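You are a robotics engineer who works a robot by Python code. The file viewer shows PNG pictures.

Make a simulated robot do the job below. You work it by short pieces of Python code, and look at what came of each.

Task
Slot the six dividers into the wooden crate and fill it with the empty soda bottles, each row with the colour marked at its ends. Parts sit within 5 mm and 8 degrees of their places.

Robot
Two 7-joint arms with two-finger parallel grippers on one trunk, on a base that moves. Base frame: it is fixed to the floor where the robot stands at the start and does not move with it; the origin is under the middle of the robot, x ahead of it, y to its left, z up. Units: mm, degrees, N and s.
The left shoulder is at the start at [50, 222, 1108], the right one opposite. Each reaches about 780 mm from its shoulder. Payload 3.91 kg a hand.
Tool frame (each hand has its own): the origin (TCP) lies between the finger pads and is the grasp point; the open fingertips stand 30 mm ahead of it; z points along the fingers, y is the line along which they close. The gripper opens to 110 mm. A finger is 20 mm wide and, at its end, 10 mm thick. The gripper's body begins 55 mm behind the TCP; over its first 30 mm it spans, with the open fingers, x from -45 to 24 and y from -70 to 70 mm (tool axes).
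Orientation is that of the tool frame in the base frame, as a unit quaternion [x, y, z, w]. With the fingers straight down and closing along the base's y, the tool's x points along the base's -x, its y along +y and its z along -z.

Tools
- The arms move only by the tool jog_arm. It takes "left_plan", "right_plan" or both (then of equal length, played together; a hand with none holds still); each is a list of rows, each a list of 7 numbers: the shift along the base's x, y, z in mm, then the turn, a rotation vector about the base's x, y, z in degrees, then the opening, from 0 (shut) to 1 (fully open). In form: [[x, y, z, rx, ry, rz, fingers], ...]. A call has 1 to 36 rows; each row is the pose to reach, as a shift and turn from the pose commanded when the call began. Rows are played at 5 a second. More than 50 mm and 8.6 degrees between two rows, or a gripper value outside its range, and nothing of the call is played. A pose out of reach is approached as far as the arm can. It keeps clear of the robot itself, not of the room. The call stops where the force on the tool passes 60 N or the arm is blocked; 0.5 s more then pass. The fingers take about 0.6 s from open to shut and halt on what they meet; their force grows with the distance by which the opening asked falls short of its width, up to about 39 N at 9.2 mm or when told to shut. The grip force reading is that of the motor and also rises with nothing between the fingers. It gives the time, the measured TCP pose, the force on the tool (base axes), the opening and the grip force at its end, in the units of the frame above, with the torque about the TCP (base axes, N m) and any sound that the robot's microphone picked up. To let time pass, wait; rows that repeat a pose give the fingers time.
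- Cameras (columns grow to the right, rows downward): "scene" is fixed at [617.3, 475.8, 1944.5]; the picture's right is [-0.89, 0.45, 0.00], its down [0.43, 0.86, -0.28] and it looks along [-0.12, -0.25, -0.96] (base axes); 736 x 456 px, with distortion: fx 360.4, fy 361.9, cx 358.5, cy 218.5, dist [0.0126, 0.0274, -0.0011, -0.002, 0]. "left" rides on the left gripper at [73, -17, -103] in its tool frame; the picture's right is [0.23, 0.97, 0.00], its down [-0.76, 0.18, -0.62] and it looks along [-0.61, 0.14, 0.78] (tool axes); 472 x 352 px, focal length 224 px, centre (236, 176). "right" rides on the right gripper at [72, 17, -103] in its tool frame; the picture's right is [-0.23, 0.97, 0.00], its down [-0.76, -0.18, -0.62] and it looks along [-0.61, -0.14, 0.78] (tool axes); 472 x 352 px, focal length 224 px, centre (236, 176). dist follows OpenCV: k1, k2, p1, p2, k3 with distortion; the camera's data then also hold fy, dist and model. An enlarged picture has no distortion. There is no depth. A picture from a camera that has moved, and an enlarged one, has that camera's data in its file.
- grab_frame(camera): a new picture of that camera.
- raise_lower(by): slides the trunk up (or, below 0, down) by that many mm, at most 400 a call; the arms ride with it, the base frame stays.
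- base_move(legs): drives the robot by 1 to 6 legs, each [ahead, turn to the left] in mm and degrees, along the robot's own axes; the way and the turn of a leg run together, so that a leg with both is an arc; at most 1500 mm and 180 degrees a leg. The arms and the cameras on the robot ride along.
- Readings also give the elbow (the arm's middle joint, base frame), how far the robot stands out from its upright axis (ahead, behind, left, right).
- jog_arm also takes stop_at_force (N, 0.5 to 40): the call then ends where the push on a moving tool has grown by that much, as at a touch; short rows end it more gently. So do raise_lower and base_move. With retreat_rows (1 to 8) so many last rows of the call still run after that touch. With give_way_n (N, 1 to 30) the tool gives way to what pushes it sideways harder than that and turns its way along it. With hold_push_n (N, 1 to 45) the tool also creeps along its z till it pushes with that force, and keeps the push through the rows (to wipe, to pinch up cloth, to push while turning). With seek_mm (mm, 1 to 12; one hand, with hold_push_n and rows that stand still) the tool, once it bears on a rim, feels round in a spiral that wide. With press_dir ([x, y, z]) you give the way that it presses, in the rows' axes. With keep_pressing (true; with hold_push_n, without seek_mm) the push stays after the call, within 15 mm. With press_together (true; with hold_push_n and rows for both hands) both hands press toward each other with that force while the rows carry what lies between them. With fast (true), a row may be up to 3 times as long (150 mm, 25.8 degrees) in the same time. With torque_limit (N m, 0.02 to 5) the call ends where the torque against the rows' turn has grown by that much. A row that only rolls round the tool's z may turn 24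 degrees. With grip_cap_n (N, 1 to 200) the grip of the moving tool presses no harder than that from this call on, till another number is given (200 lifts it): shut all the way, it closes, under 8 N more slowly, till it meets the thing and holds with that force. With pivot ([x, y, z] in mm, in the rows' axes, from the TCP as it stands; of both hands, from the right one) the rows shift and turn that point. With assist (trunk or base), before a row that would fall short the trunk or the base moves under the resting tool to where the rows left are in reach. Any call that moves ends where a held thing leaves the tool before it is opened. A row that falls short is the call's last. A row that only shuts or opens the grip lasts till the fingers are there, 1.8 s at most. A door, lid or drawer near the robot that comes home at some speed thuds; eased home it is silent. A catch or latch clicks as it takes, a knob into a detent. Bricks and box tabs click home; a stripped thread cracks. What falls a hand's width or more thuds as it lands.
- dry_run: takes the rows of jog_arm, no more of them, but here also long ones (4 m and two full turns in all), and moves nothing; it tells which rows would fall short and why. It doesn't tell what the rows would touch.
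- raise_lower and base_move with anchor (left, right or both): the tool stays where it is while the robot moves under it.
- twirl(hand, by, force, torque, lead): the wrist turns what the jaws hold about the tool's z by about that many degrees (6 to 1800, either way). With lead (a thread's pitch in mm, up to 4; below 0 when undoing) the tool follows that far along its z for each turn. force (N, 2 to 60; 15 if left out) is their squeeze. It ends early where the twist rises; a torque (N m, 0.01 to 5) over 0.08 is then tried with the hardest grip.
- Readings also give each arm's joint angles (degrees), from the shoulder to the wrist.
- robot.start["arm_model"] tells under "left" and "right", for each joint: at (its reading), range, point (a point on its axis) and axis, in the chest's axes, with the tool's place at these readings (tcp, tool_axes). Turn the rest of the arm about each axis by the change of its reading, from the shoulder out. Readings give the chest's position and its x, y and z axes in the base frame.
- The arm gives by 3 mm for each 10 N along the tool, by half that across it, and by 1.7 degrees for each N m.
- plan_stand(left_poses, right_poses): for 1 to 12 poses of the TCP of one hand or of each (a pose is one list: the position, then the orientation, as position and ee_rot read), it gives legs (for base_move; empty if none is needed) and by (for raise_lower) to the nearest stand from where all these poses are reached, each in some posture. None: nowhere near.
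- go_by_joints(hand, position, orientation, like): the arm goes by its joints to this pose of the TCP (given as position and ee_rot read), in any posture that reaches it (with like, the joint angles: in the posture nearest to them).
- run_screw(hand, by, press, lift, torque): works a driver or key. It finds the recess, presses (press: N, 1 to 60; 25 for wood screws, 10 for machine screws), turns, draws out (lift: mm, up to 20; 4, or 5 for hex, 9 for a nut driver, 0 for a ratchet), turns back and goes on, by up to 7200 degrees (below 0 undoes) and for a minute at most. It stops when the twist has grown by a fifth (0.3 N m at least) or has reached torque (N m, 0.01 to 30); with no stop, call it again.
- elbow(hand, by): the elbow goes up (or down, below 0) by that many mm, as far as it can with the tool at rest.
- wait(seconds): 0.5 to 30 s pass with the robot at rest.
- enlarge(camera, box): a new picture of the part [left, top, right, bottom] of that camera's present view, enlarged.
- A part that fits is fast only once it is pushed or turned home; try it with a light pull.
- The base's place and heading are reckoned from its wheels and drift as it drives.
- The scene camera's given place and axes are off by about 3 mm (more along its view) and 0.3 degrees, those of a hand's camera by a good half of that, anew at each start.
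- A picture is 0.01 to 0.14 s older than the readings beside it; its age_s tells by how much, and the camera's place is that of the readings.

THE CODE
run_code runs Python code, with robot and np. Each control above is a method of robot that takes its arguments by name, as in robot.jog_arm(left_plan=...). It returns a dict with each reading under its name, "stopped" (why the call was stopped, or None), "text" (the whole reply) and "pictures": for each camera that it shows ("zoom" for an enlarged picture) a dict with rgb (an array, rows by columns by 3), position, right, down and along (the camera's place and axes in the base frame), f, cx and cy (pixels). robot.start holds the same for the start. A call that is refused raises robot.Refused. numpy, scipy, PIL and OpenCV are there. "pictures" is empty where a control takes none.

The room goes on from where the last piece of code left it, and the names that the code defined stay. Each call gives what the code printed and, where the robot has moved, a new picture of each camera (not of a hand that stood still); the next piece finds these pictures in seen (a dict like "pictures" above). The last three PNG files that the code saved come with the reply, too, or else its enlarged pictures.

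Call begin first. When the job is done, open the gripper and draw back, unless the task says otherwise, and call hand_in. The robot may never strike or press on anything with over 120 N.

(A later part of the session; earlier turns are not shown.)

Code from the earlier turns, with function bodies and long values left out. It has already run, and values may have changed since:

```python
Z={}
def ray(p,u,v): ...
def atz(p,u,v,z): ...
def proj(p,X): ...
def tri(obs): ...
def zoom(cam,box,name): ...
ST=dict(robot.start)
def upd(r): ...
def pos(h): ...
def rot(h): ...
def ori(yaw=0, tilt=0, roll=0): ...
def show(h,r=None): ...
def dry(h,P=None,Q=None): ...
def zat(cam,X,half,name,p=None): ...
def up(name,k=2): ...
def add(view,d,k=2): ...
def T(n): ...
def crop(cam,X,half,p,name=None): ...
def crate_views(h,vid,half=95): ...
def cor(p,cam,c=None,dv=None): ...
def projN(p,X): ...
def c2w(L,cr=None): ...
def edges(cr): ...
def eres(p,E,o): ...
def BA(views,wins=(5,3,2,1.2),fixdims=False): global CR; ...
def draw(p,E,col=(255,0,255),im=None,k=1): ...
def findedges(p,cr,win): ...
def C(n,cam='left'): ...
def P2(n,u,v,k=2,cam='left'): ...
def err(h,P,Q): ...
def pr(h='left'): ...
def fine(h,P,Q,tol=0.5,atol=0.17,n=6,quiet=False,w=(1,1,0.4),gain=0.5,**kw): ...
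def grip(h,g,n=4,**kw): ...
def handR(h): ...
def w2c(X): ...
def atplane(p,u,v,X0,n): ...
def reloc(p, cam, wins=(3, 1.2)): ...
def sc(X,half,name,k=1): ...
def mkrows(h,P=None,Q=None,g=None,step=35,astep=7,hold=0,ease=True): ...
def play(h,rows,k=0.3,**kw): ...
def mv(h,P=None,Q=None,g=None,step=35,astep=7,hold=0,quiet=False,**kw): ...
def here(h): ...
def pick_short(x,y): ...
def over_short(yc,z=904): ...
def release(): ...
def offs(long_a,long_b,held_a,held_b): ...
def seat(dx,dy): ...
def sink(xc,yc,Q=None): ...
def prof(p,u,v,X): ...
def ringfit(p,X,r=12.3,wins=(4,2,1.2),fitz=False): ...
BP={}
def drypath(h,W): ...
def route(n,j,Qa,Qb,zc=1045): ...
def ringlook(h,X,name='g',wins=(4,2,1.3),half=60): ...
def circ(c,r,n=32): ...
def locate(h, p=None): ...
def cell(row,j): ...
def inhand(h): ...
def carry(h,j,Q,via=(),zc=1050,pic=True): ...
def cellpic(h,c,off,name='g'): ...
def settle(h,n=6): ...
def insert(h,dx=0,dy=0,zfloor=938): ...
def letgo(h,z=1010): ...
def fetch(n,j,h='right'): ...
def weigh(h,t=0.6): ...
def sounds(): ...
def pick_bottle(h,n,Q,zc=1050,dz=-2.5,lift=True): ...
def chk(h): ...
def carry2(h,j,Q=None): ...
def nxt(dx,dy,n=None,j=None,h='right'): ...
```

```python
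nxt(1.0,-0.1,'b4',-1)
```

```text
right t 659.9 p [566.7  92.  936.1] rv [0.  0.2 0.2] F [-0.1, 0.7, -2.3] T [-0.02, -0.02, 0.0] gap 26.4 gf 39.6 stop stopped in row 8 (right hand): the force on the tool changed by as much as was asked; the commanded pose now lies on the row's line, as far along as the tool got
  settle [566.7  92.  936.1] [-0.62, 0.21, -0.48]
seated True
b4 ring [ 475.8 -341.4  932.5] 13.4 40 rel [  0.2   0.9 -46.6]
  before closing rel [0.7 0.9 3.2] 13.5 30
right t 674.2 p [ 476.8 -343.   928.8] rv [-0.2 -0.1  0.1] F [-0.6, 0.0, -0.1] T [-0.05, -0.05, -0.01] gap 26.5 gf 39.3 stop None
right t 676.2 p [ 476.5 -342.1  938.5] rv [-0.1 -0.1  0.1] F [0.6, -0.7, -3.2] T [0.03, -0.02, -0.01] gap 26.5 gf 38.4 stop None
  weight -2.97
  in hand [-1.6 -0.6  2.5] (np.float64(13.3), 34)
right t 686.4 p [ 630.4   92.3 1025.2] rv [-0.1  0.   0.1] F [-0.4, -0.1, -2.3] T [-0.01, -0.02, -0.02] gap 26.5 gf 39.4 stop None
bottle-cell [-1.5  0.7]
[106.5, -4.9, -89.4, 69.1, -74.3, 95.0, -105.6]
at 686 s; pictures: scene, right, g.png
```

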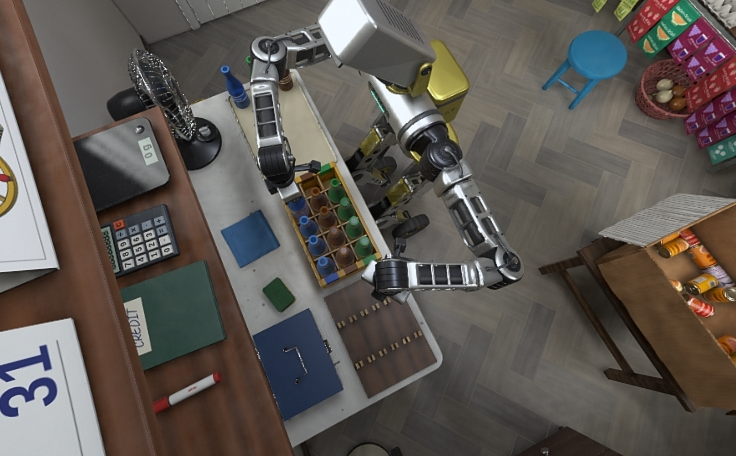

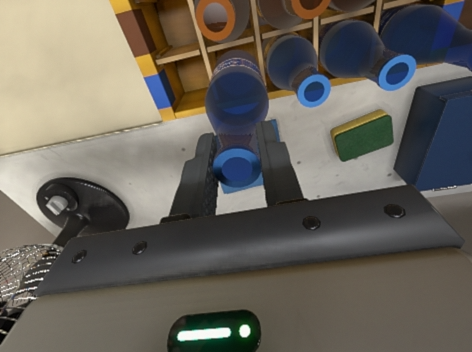

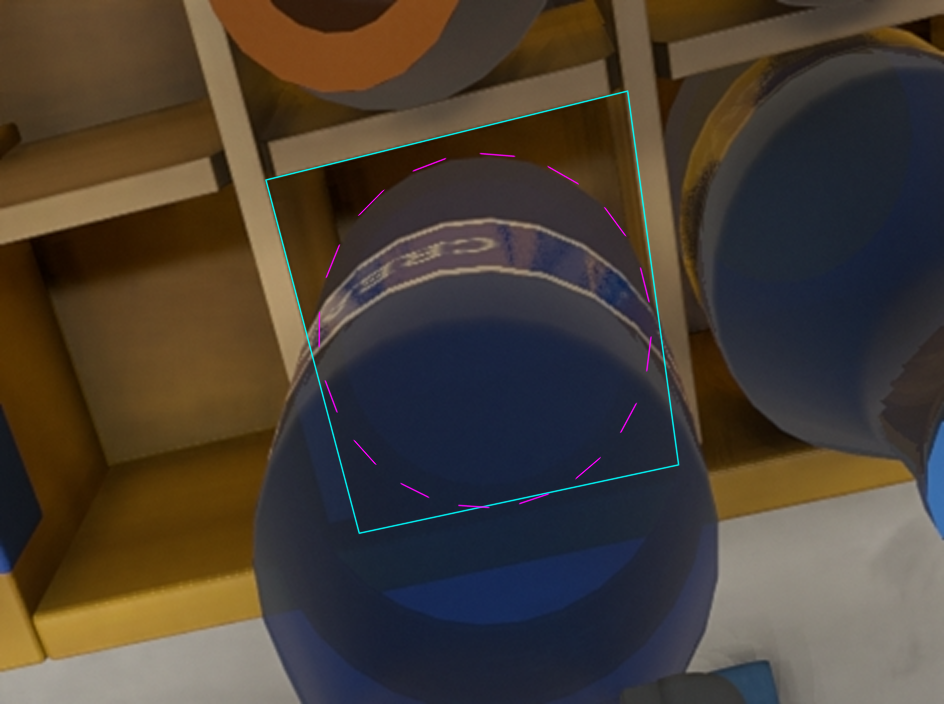

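```python
nxt(0.9,-0.6,'g5',-2)
```

```text
right t 693.9 p [632.8  90.7 935.7] rv [-0.1 -0.1  0.1] F [0.5, 0.0, -2.2] T [0.02, -0.02, 0.01] gap 26.5 gf 39.1 stop stopped in row 8 (right hand): the force on the tool changed by as much as was asked; the commanded pose now lies on the row's line, as far along as the tool got
  settle [632.9  90.8 935.7] [-0.1, -0.23, -0.27]
seated True
g5 ring [ 561.5 -425.7  932.5] 13.6 40 rel [ -1.4   2.6 -48.4]
  before closing rel [2.  1.6 1.9] 13.6 37
right t 708.4 p [ 563.2 -424.6  930.5] rv [0.2 0.  0.1] F [0.8, -1.1, 2.6] T [-0.04, -0.15, 0.01] gap 26.4 gf 39.1 stop None
right t 710.4 p [ 563.7 -424.6  936.5] rv [0.3 0.2 0.1] F [0.5, -0.2, -2.5] T [-0.02, 0.01, 0.01] gap 26.4 gf 39.4 stop None
  weight -2.95
  in hand [-0.9  1.9  2.5] (np.float64(13.3), 20)
right t 720.7 p [ 500.8   28.  1025.7] rv [-0.2  0.   0. ] F [0.3, -0.6, -2.4] T [0.01, 0.0, 0.01] gap 26.4 gf 39.3 stop None
bottle-cell [ 0.4 -0.7]
[109.2, 10.0, -84.9, 109.2, -69.3, 91.8, -79.9]
at 721 s; pictures: scene, right, g.png
```

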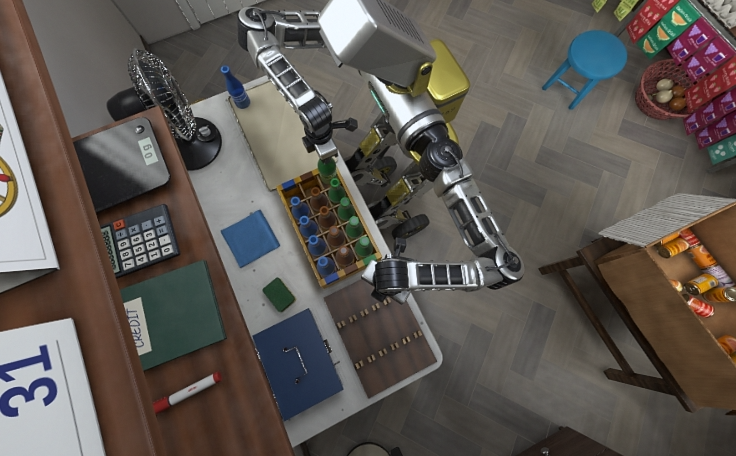

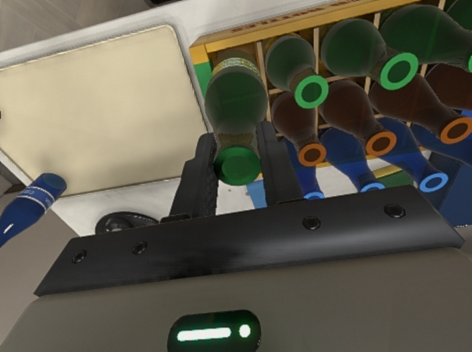

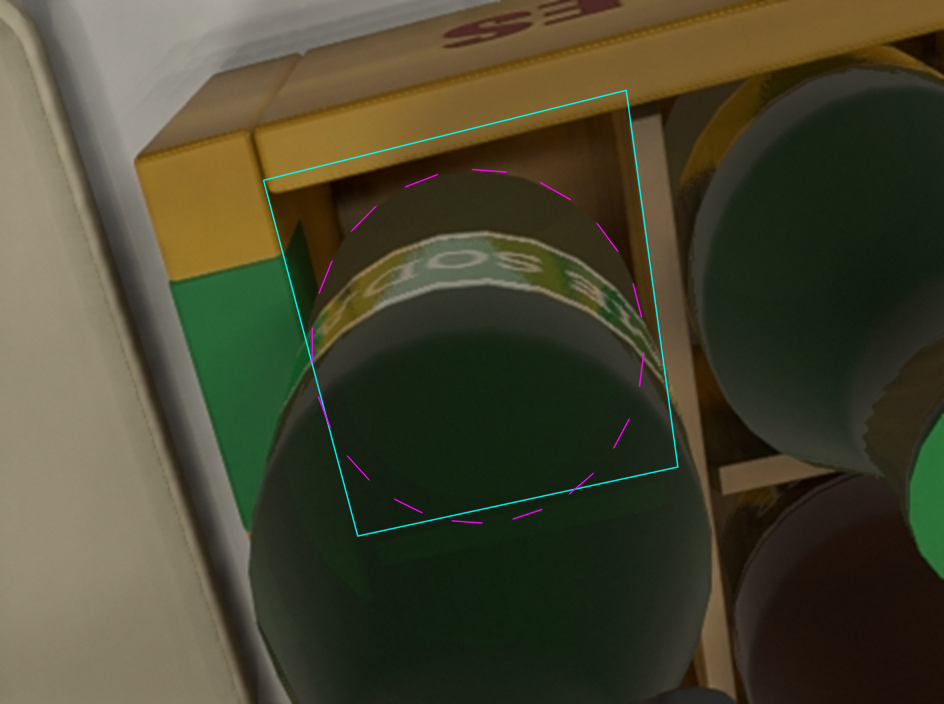

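```python
nxt(1.3,1.1,'b5',-2)
```

```text
right t 728.0 p [503.   30.7 936.8] rv [-0.2  0.   0. ] F [-0.4, 0.1, -2.4] T [-0.01, 0.0, 0.0] gap 26.4 gf 38.5 stop stopped in row 8 (right hand): the force on the tool changed by as much as was asked; the commanded pose now lies on the row's line, as far along as the tool got
  settle [503.   30.6 936.8] [0.05, 0.07, -0.32]
seated True
b5 ring [ 649.5 -426.   932.5] 13.4 40 rel [ -2.    2.1 -47. ]
  before closing rel [1.5 0.9 2.5] 13.5 34
right t 743.0 p [ 653.  -425.9  931.5] rv [0.1 0.  0. ] F [0.1, 0.3, 0.5] T [0.01, 0.03, -0.01] gap 26.5 gf 39.4 stop None
right t 745.0 p [ 650.9 -425.5  936.9] rv [0. 0. 0.] F [-0.3, -0.7, -2.1] T [0.01, -0.02, -0.01] gap 26.5 gf 38.5 stop None
  weight -3.04
  in hand [-2.5  0.2  2.5] (np.float64(13.2), 33)
right t 755.0 p [ 632.5   28.3 1025.7] rv [0. 0. 0.] F [0.1, -0.6, -2.3] T [0.03, -0.03, 0.01] gap 26.5 gf 39.2 stop None
bottle-cell [0.8 1.4]
[103.8, 7.5, -86.3, 81.9, -77.1, 97.3, -104.6]
at 755 s; pictures: scene, right, g.png
```

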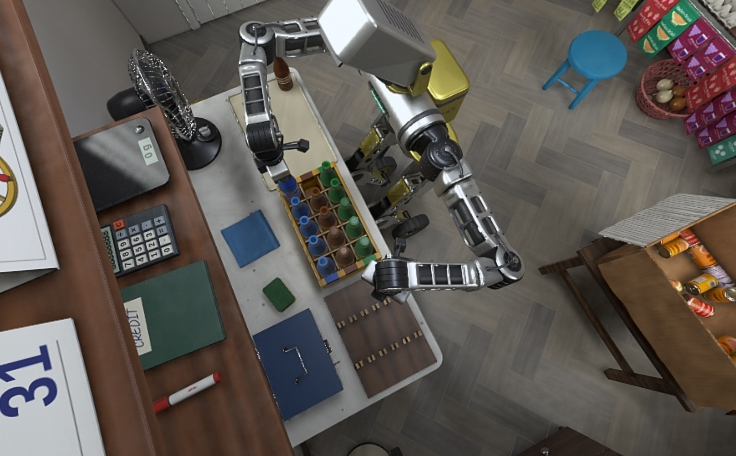

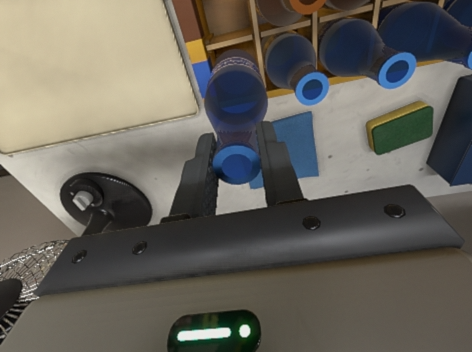

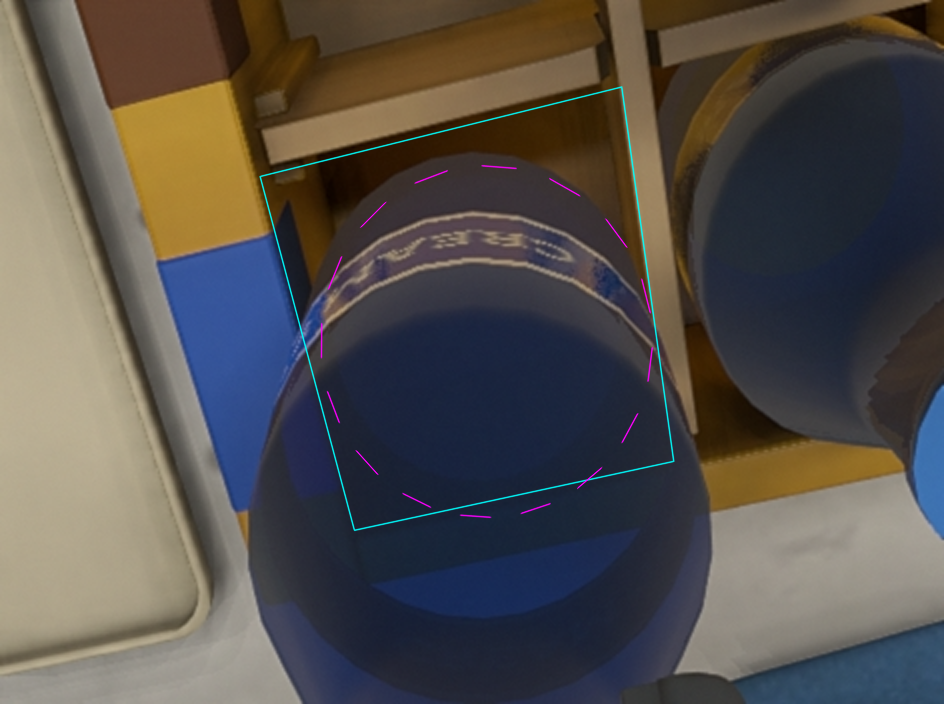

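```python
nxt(0.1,-0.7)
mv('right',[560,-150,1015],ori(0),g=0.5,quiet=True)
b=BP['r5'];c=cell('r',-2)
print(drypath('right',[([b[0],b[1],1007],ori(0)),([b[0],b[1],930],ori(0)),([b[0]+12,b[1]+85,946],ori(0)),([c[0],-85,946],ori(0)),([c[0],-80,1043],ori(0)),([c[0],c[1],1043],ori(0)),([c[0],c[1],935],ori(0))]))
```

```text
right t 762.4 p [632.7  26.3 938.5] rv [0. 0. 0.] F [0.5, -0.4, -2.1] T [0.02, 0.0, 0.02] gap 26.5 gf 39.0 stop stopped in row 8 (right hand): the force on the tool changed by as much as was asked; the commanded pose now lies on the row's line, as far along as the tool got
  settle [632.7  26.3 938.5] [-0.22, -0.43, -0.08]
seated True
every row is in reach
at 768 s; pictures: scene, right
```

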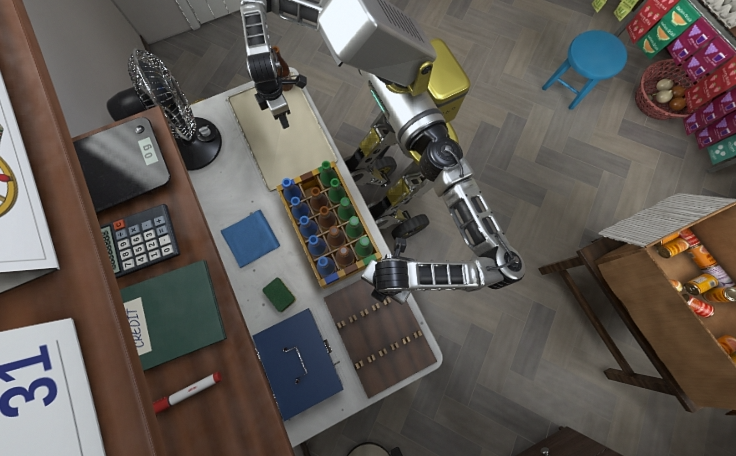

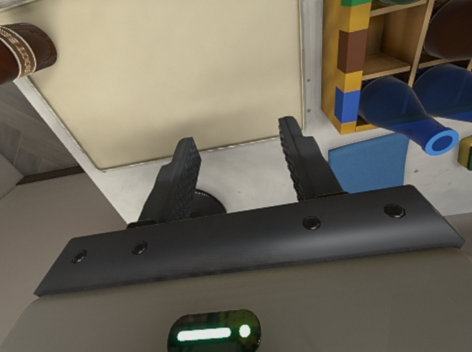

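```python
pick_bottle('right','r5',ori(0),lift=False)
print(ST['right_joint angles'])
carry2('right',-2)
```

```text
r5 ring [ 473.8 -424.6  932.5] 13.4 39 rel [ -1.8   0.5 -46.9]
  before closing rel [-0.7  1.2  3. ] 13.5 32
right t 776.7 p [ 474.1 -424.5  928.8] rv [-0.1  0.   0. ] F [-0.5, 0.1, -0.4] T [-0.07, -0.04, 0.02] gap 26.5 gf 39.0 stop None
right t 779.1 p [ 472.6 -425.9  939.1] rv [ 0.1  0.  -0.2] F [-0.1, -0.7, -3.0] T [0.0, -0.04, -0.02] gap 26.5 gf 39.2 stop None
  weight -2.95
[94.1, 103.6, -86.9, 126.2, -86.5, 96.3, -157.3]
  in hand [ 1.8 -0.4  2.5] (np.float64(13.3), 19)
right t 788.9 p [ 564.    26.4 1024.6] rv [ 0.1  0.  -0.2] F [0.2, 0.5, -2.7] T [0.0, 0.03, -0.01] gap 26.5 gf 39.2 stop None
bottle-cell [ 0.4 -1.4]
[104.9, 10.4, -84.5, 97.9, -74.2, 95.8, -91.2]
at 789 s; pictures: scene, right, g.png
```

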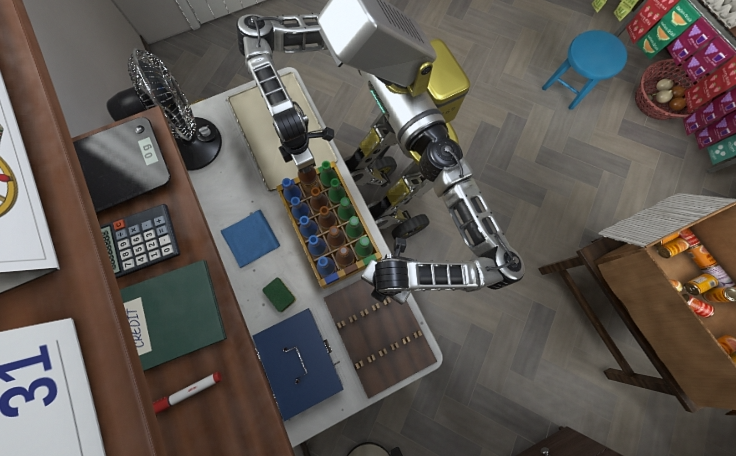

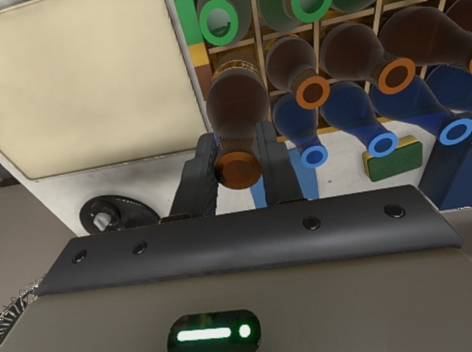

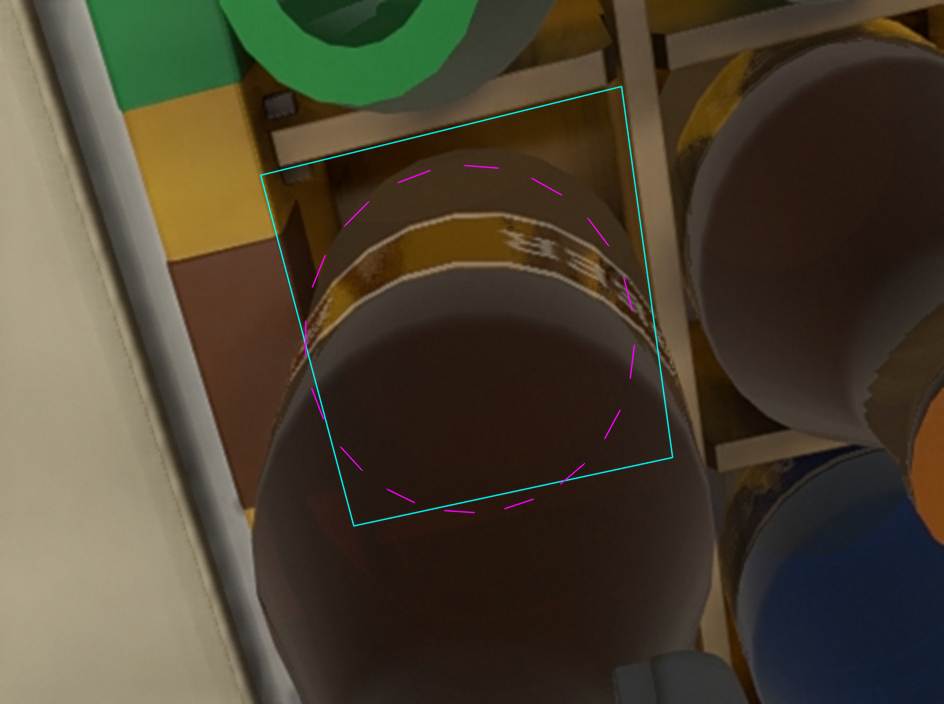

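```python
nxt(1.0,-0.5)
assert ST['right_finger_gap']>35
mv('left',[480,450,1050],ori(30,0),g=1,quiet=True)
mv('right',[590,90,1060],ori(0,-15),g=1,hold=3,quiet=True)
Z['fin']=robot.grab_frame(camera='right')['pictures']['right'];up('fin',2)
mv('right',[540,-180,1060],ori(0,0),g=1,hold=2,quiet=True)
z=sc(c2w([0,-5,50]),82,'s1',2)
ps=reloc(z,'scene')
for row in 'grb':
    for j in(-2,-1,0,1,2):
        c=c2w([{'g':-65.4,'r':0,'b':65.4}[row],j*65.4,0]);c[2]=937.5
        o=[]
        for p in(ps,C('fin','right')):
            f=ringfit(p,c,13.5,(4.5,2.5,1.5))
            o.append(None if f is None else (np.round(f[0][:2]-c[:2],1).tolist(),round(float(f[1]),1),f[2]))
        print(row,j,o)
```

```text
right t 796.3 p [563.8  27.4 936.6] rv [ 0.   0.  -0.2] F [0.0, 0.2, -2.2] T [-0.05, -0.01, -0.02] gap 26.5 gf 39.4 stop stopped in row 8 (right hand): the force on the tool changed by as much as was asked; the commanded pose now lies on the row's line, as far along as the tool got
  settle [564.3  26.2 936.9] [-0.59, 0.15, -0.21]
seated True
  reloc scene 42 [ 0.07 -0.08 -0.2   0.   -0.   -0.  ]
g -2 [([1.8, -0.9], 13.1, 17), ([1.4, -1.6], 12.9, 19)]
g -1 [([1.3, -2.6], 13.5, 40), ([0.7, -3.4], 13.6, 39)]
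g 0 [([-0.6, -0.5], 13.6, 39), ([-1.4, -1.5], 13.8, 23)]
g 1 [([1.0, -1.4], 13.6, 37), None]
g 2 [([-0.1, 0.2], 13.6, 31), None]
r -2 [([-0.5, -0.8], 13.3, 21), ([-1.1, -1.7], 13.4, 23)]
r -1 [([-0.1, -2.3], 13.5, 39), ([-0.9, -3.1], 13.5, 34)]
r 0 [([0.7, -2.2], 13.5, 37), ([0.0, -3.0], 13.6, 29)]
r 1 [([0.5, -0.7], 13.6, 36), ([-0.5, -1.7], 13.6, 36)]
r 2 [([0.4, -1.0], 13.6, 33), ([-0.5, -2.1], 13.6, 31)]
b -2 [([0.8, -0.5], 13.0, 36), ([0.1, -2.0], 13.4, 36)]
b -1 [([0.6, -0.8], 13.5, 40), ([-1.2, -1.8], 12.8, 24)]
b 0 [([0.4, -0.6], 13.5, 39), ([-1.1, -1.8], 13.0, 21)]
b 1 [([-0.2, -1.5], 13.5, 38), ([-1.3, -2.6], 13.5, 13)]
b 2 [([0.9, 1.7], 13.5, 34), ([0.3, 0.9], 14.0, 26)]
at 805 s; pictures: scene, right, left, fin.png, s1.png
```

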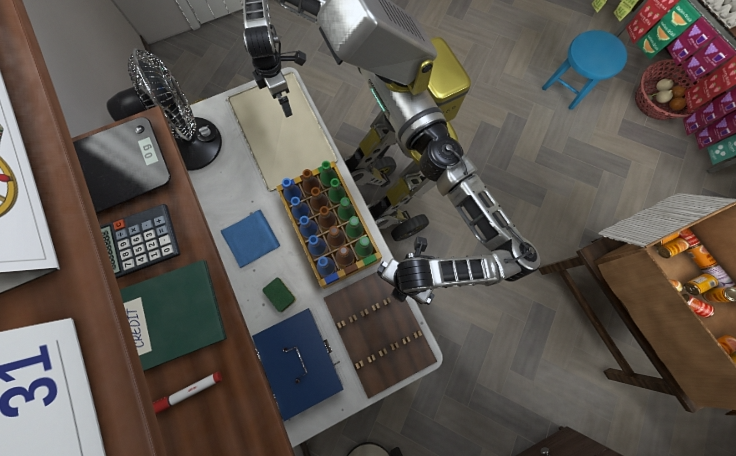

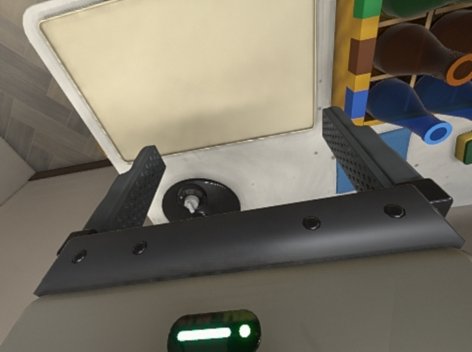

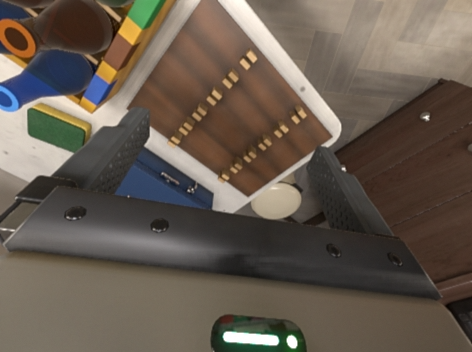

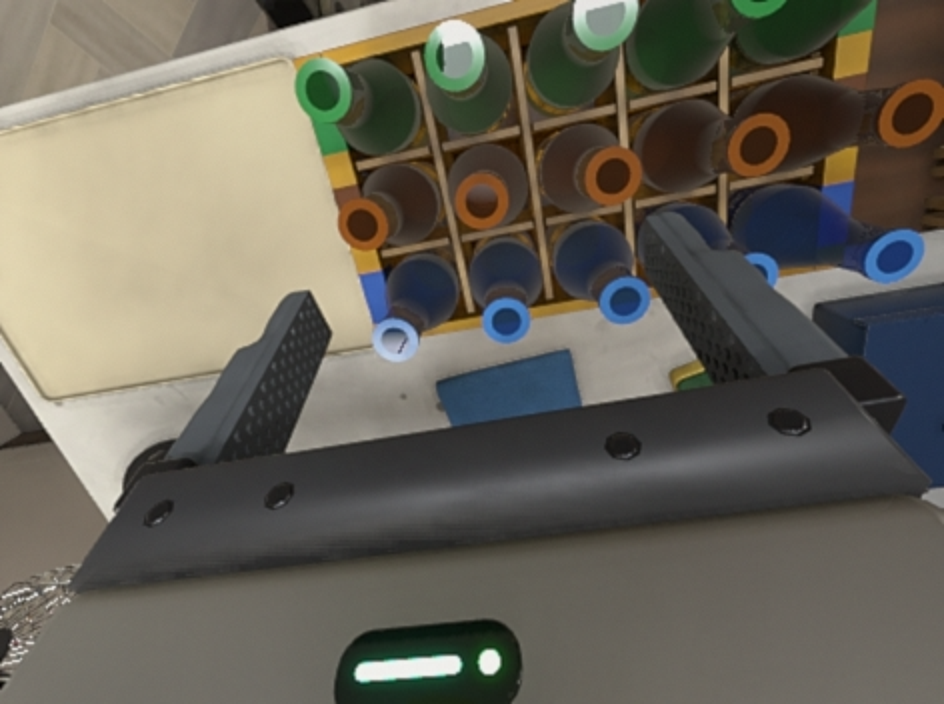

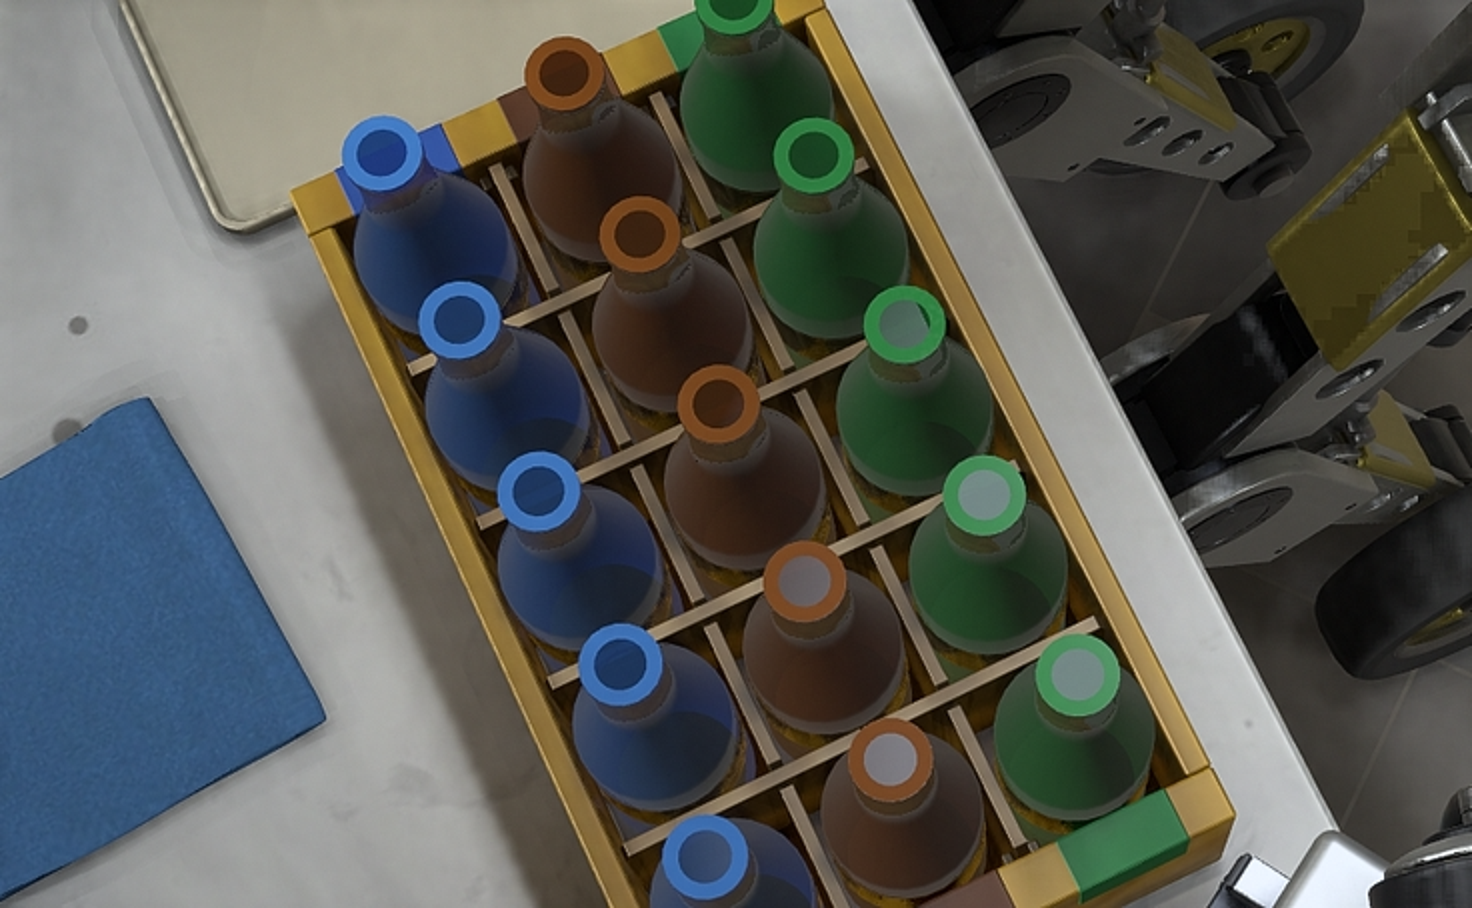

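Request:
hand_in()

```text
Handed in.
```

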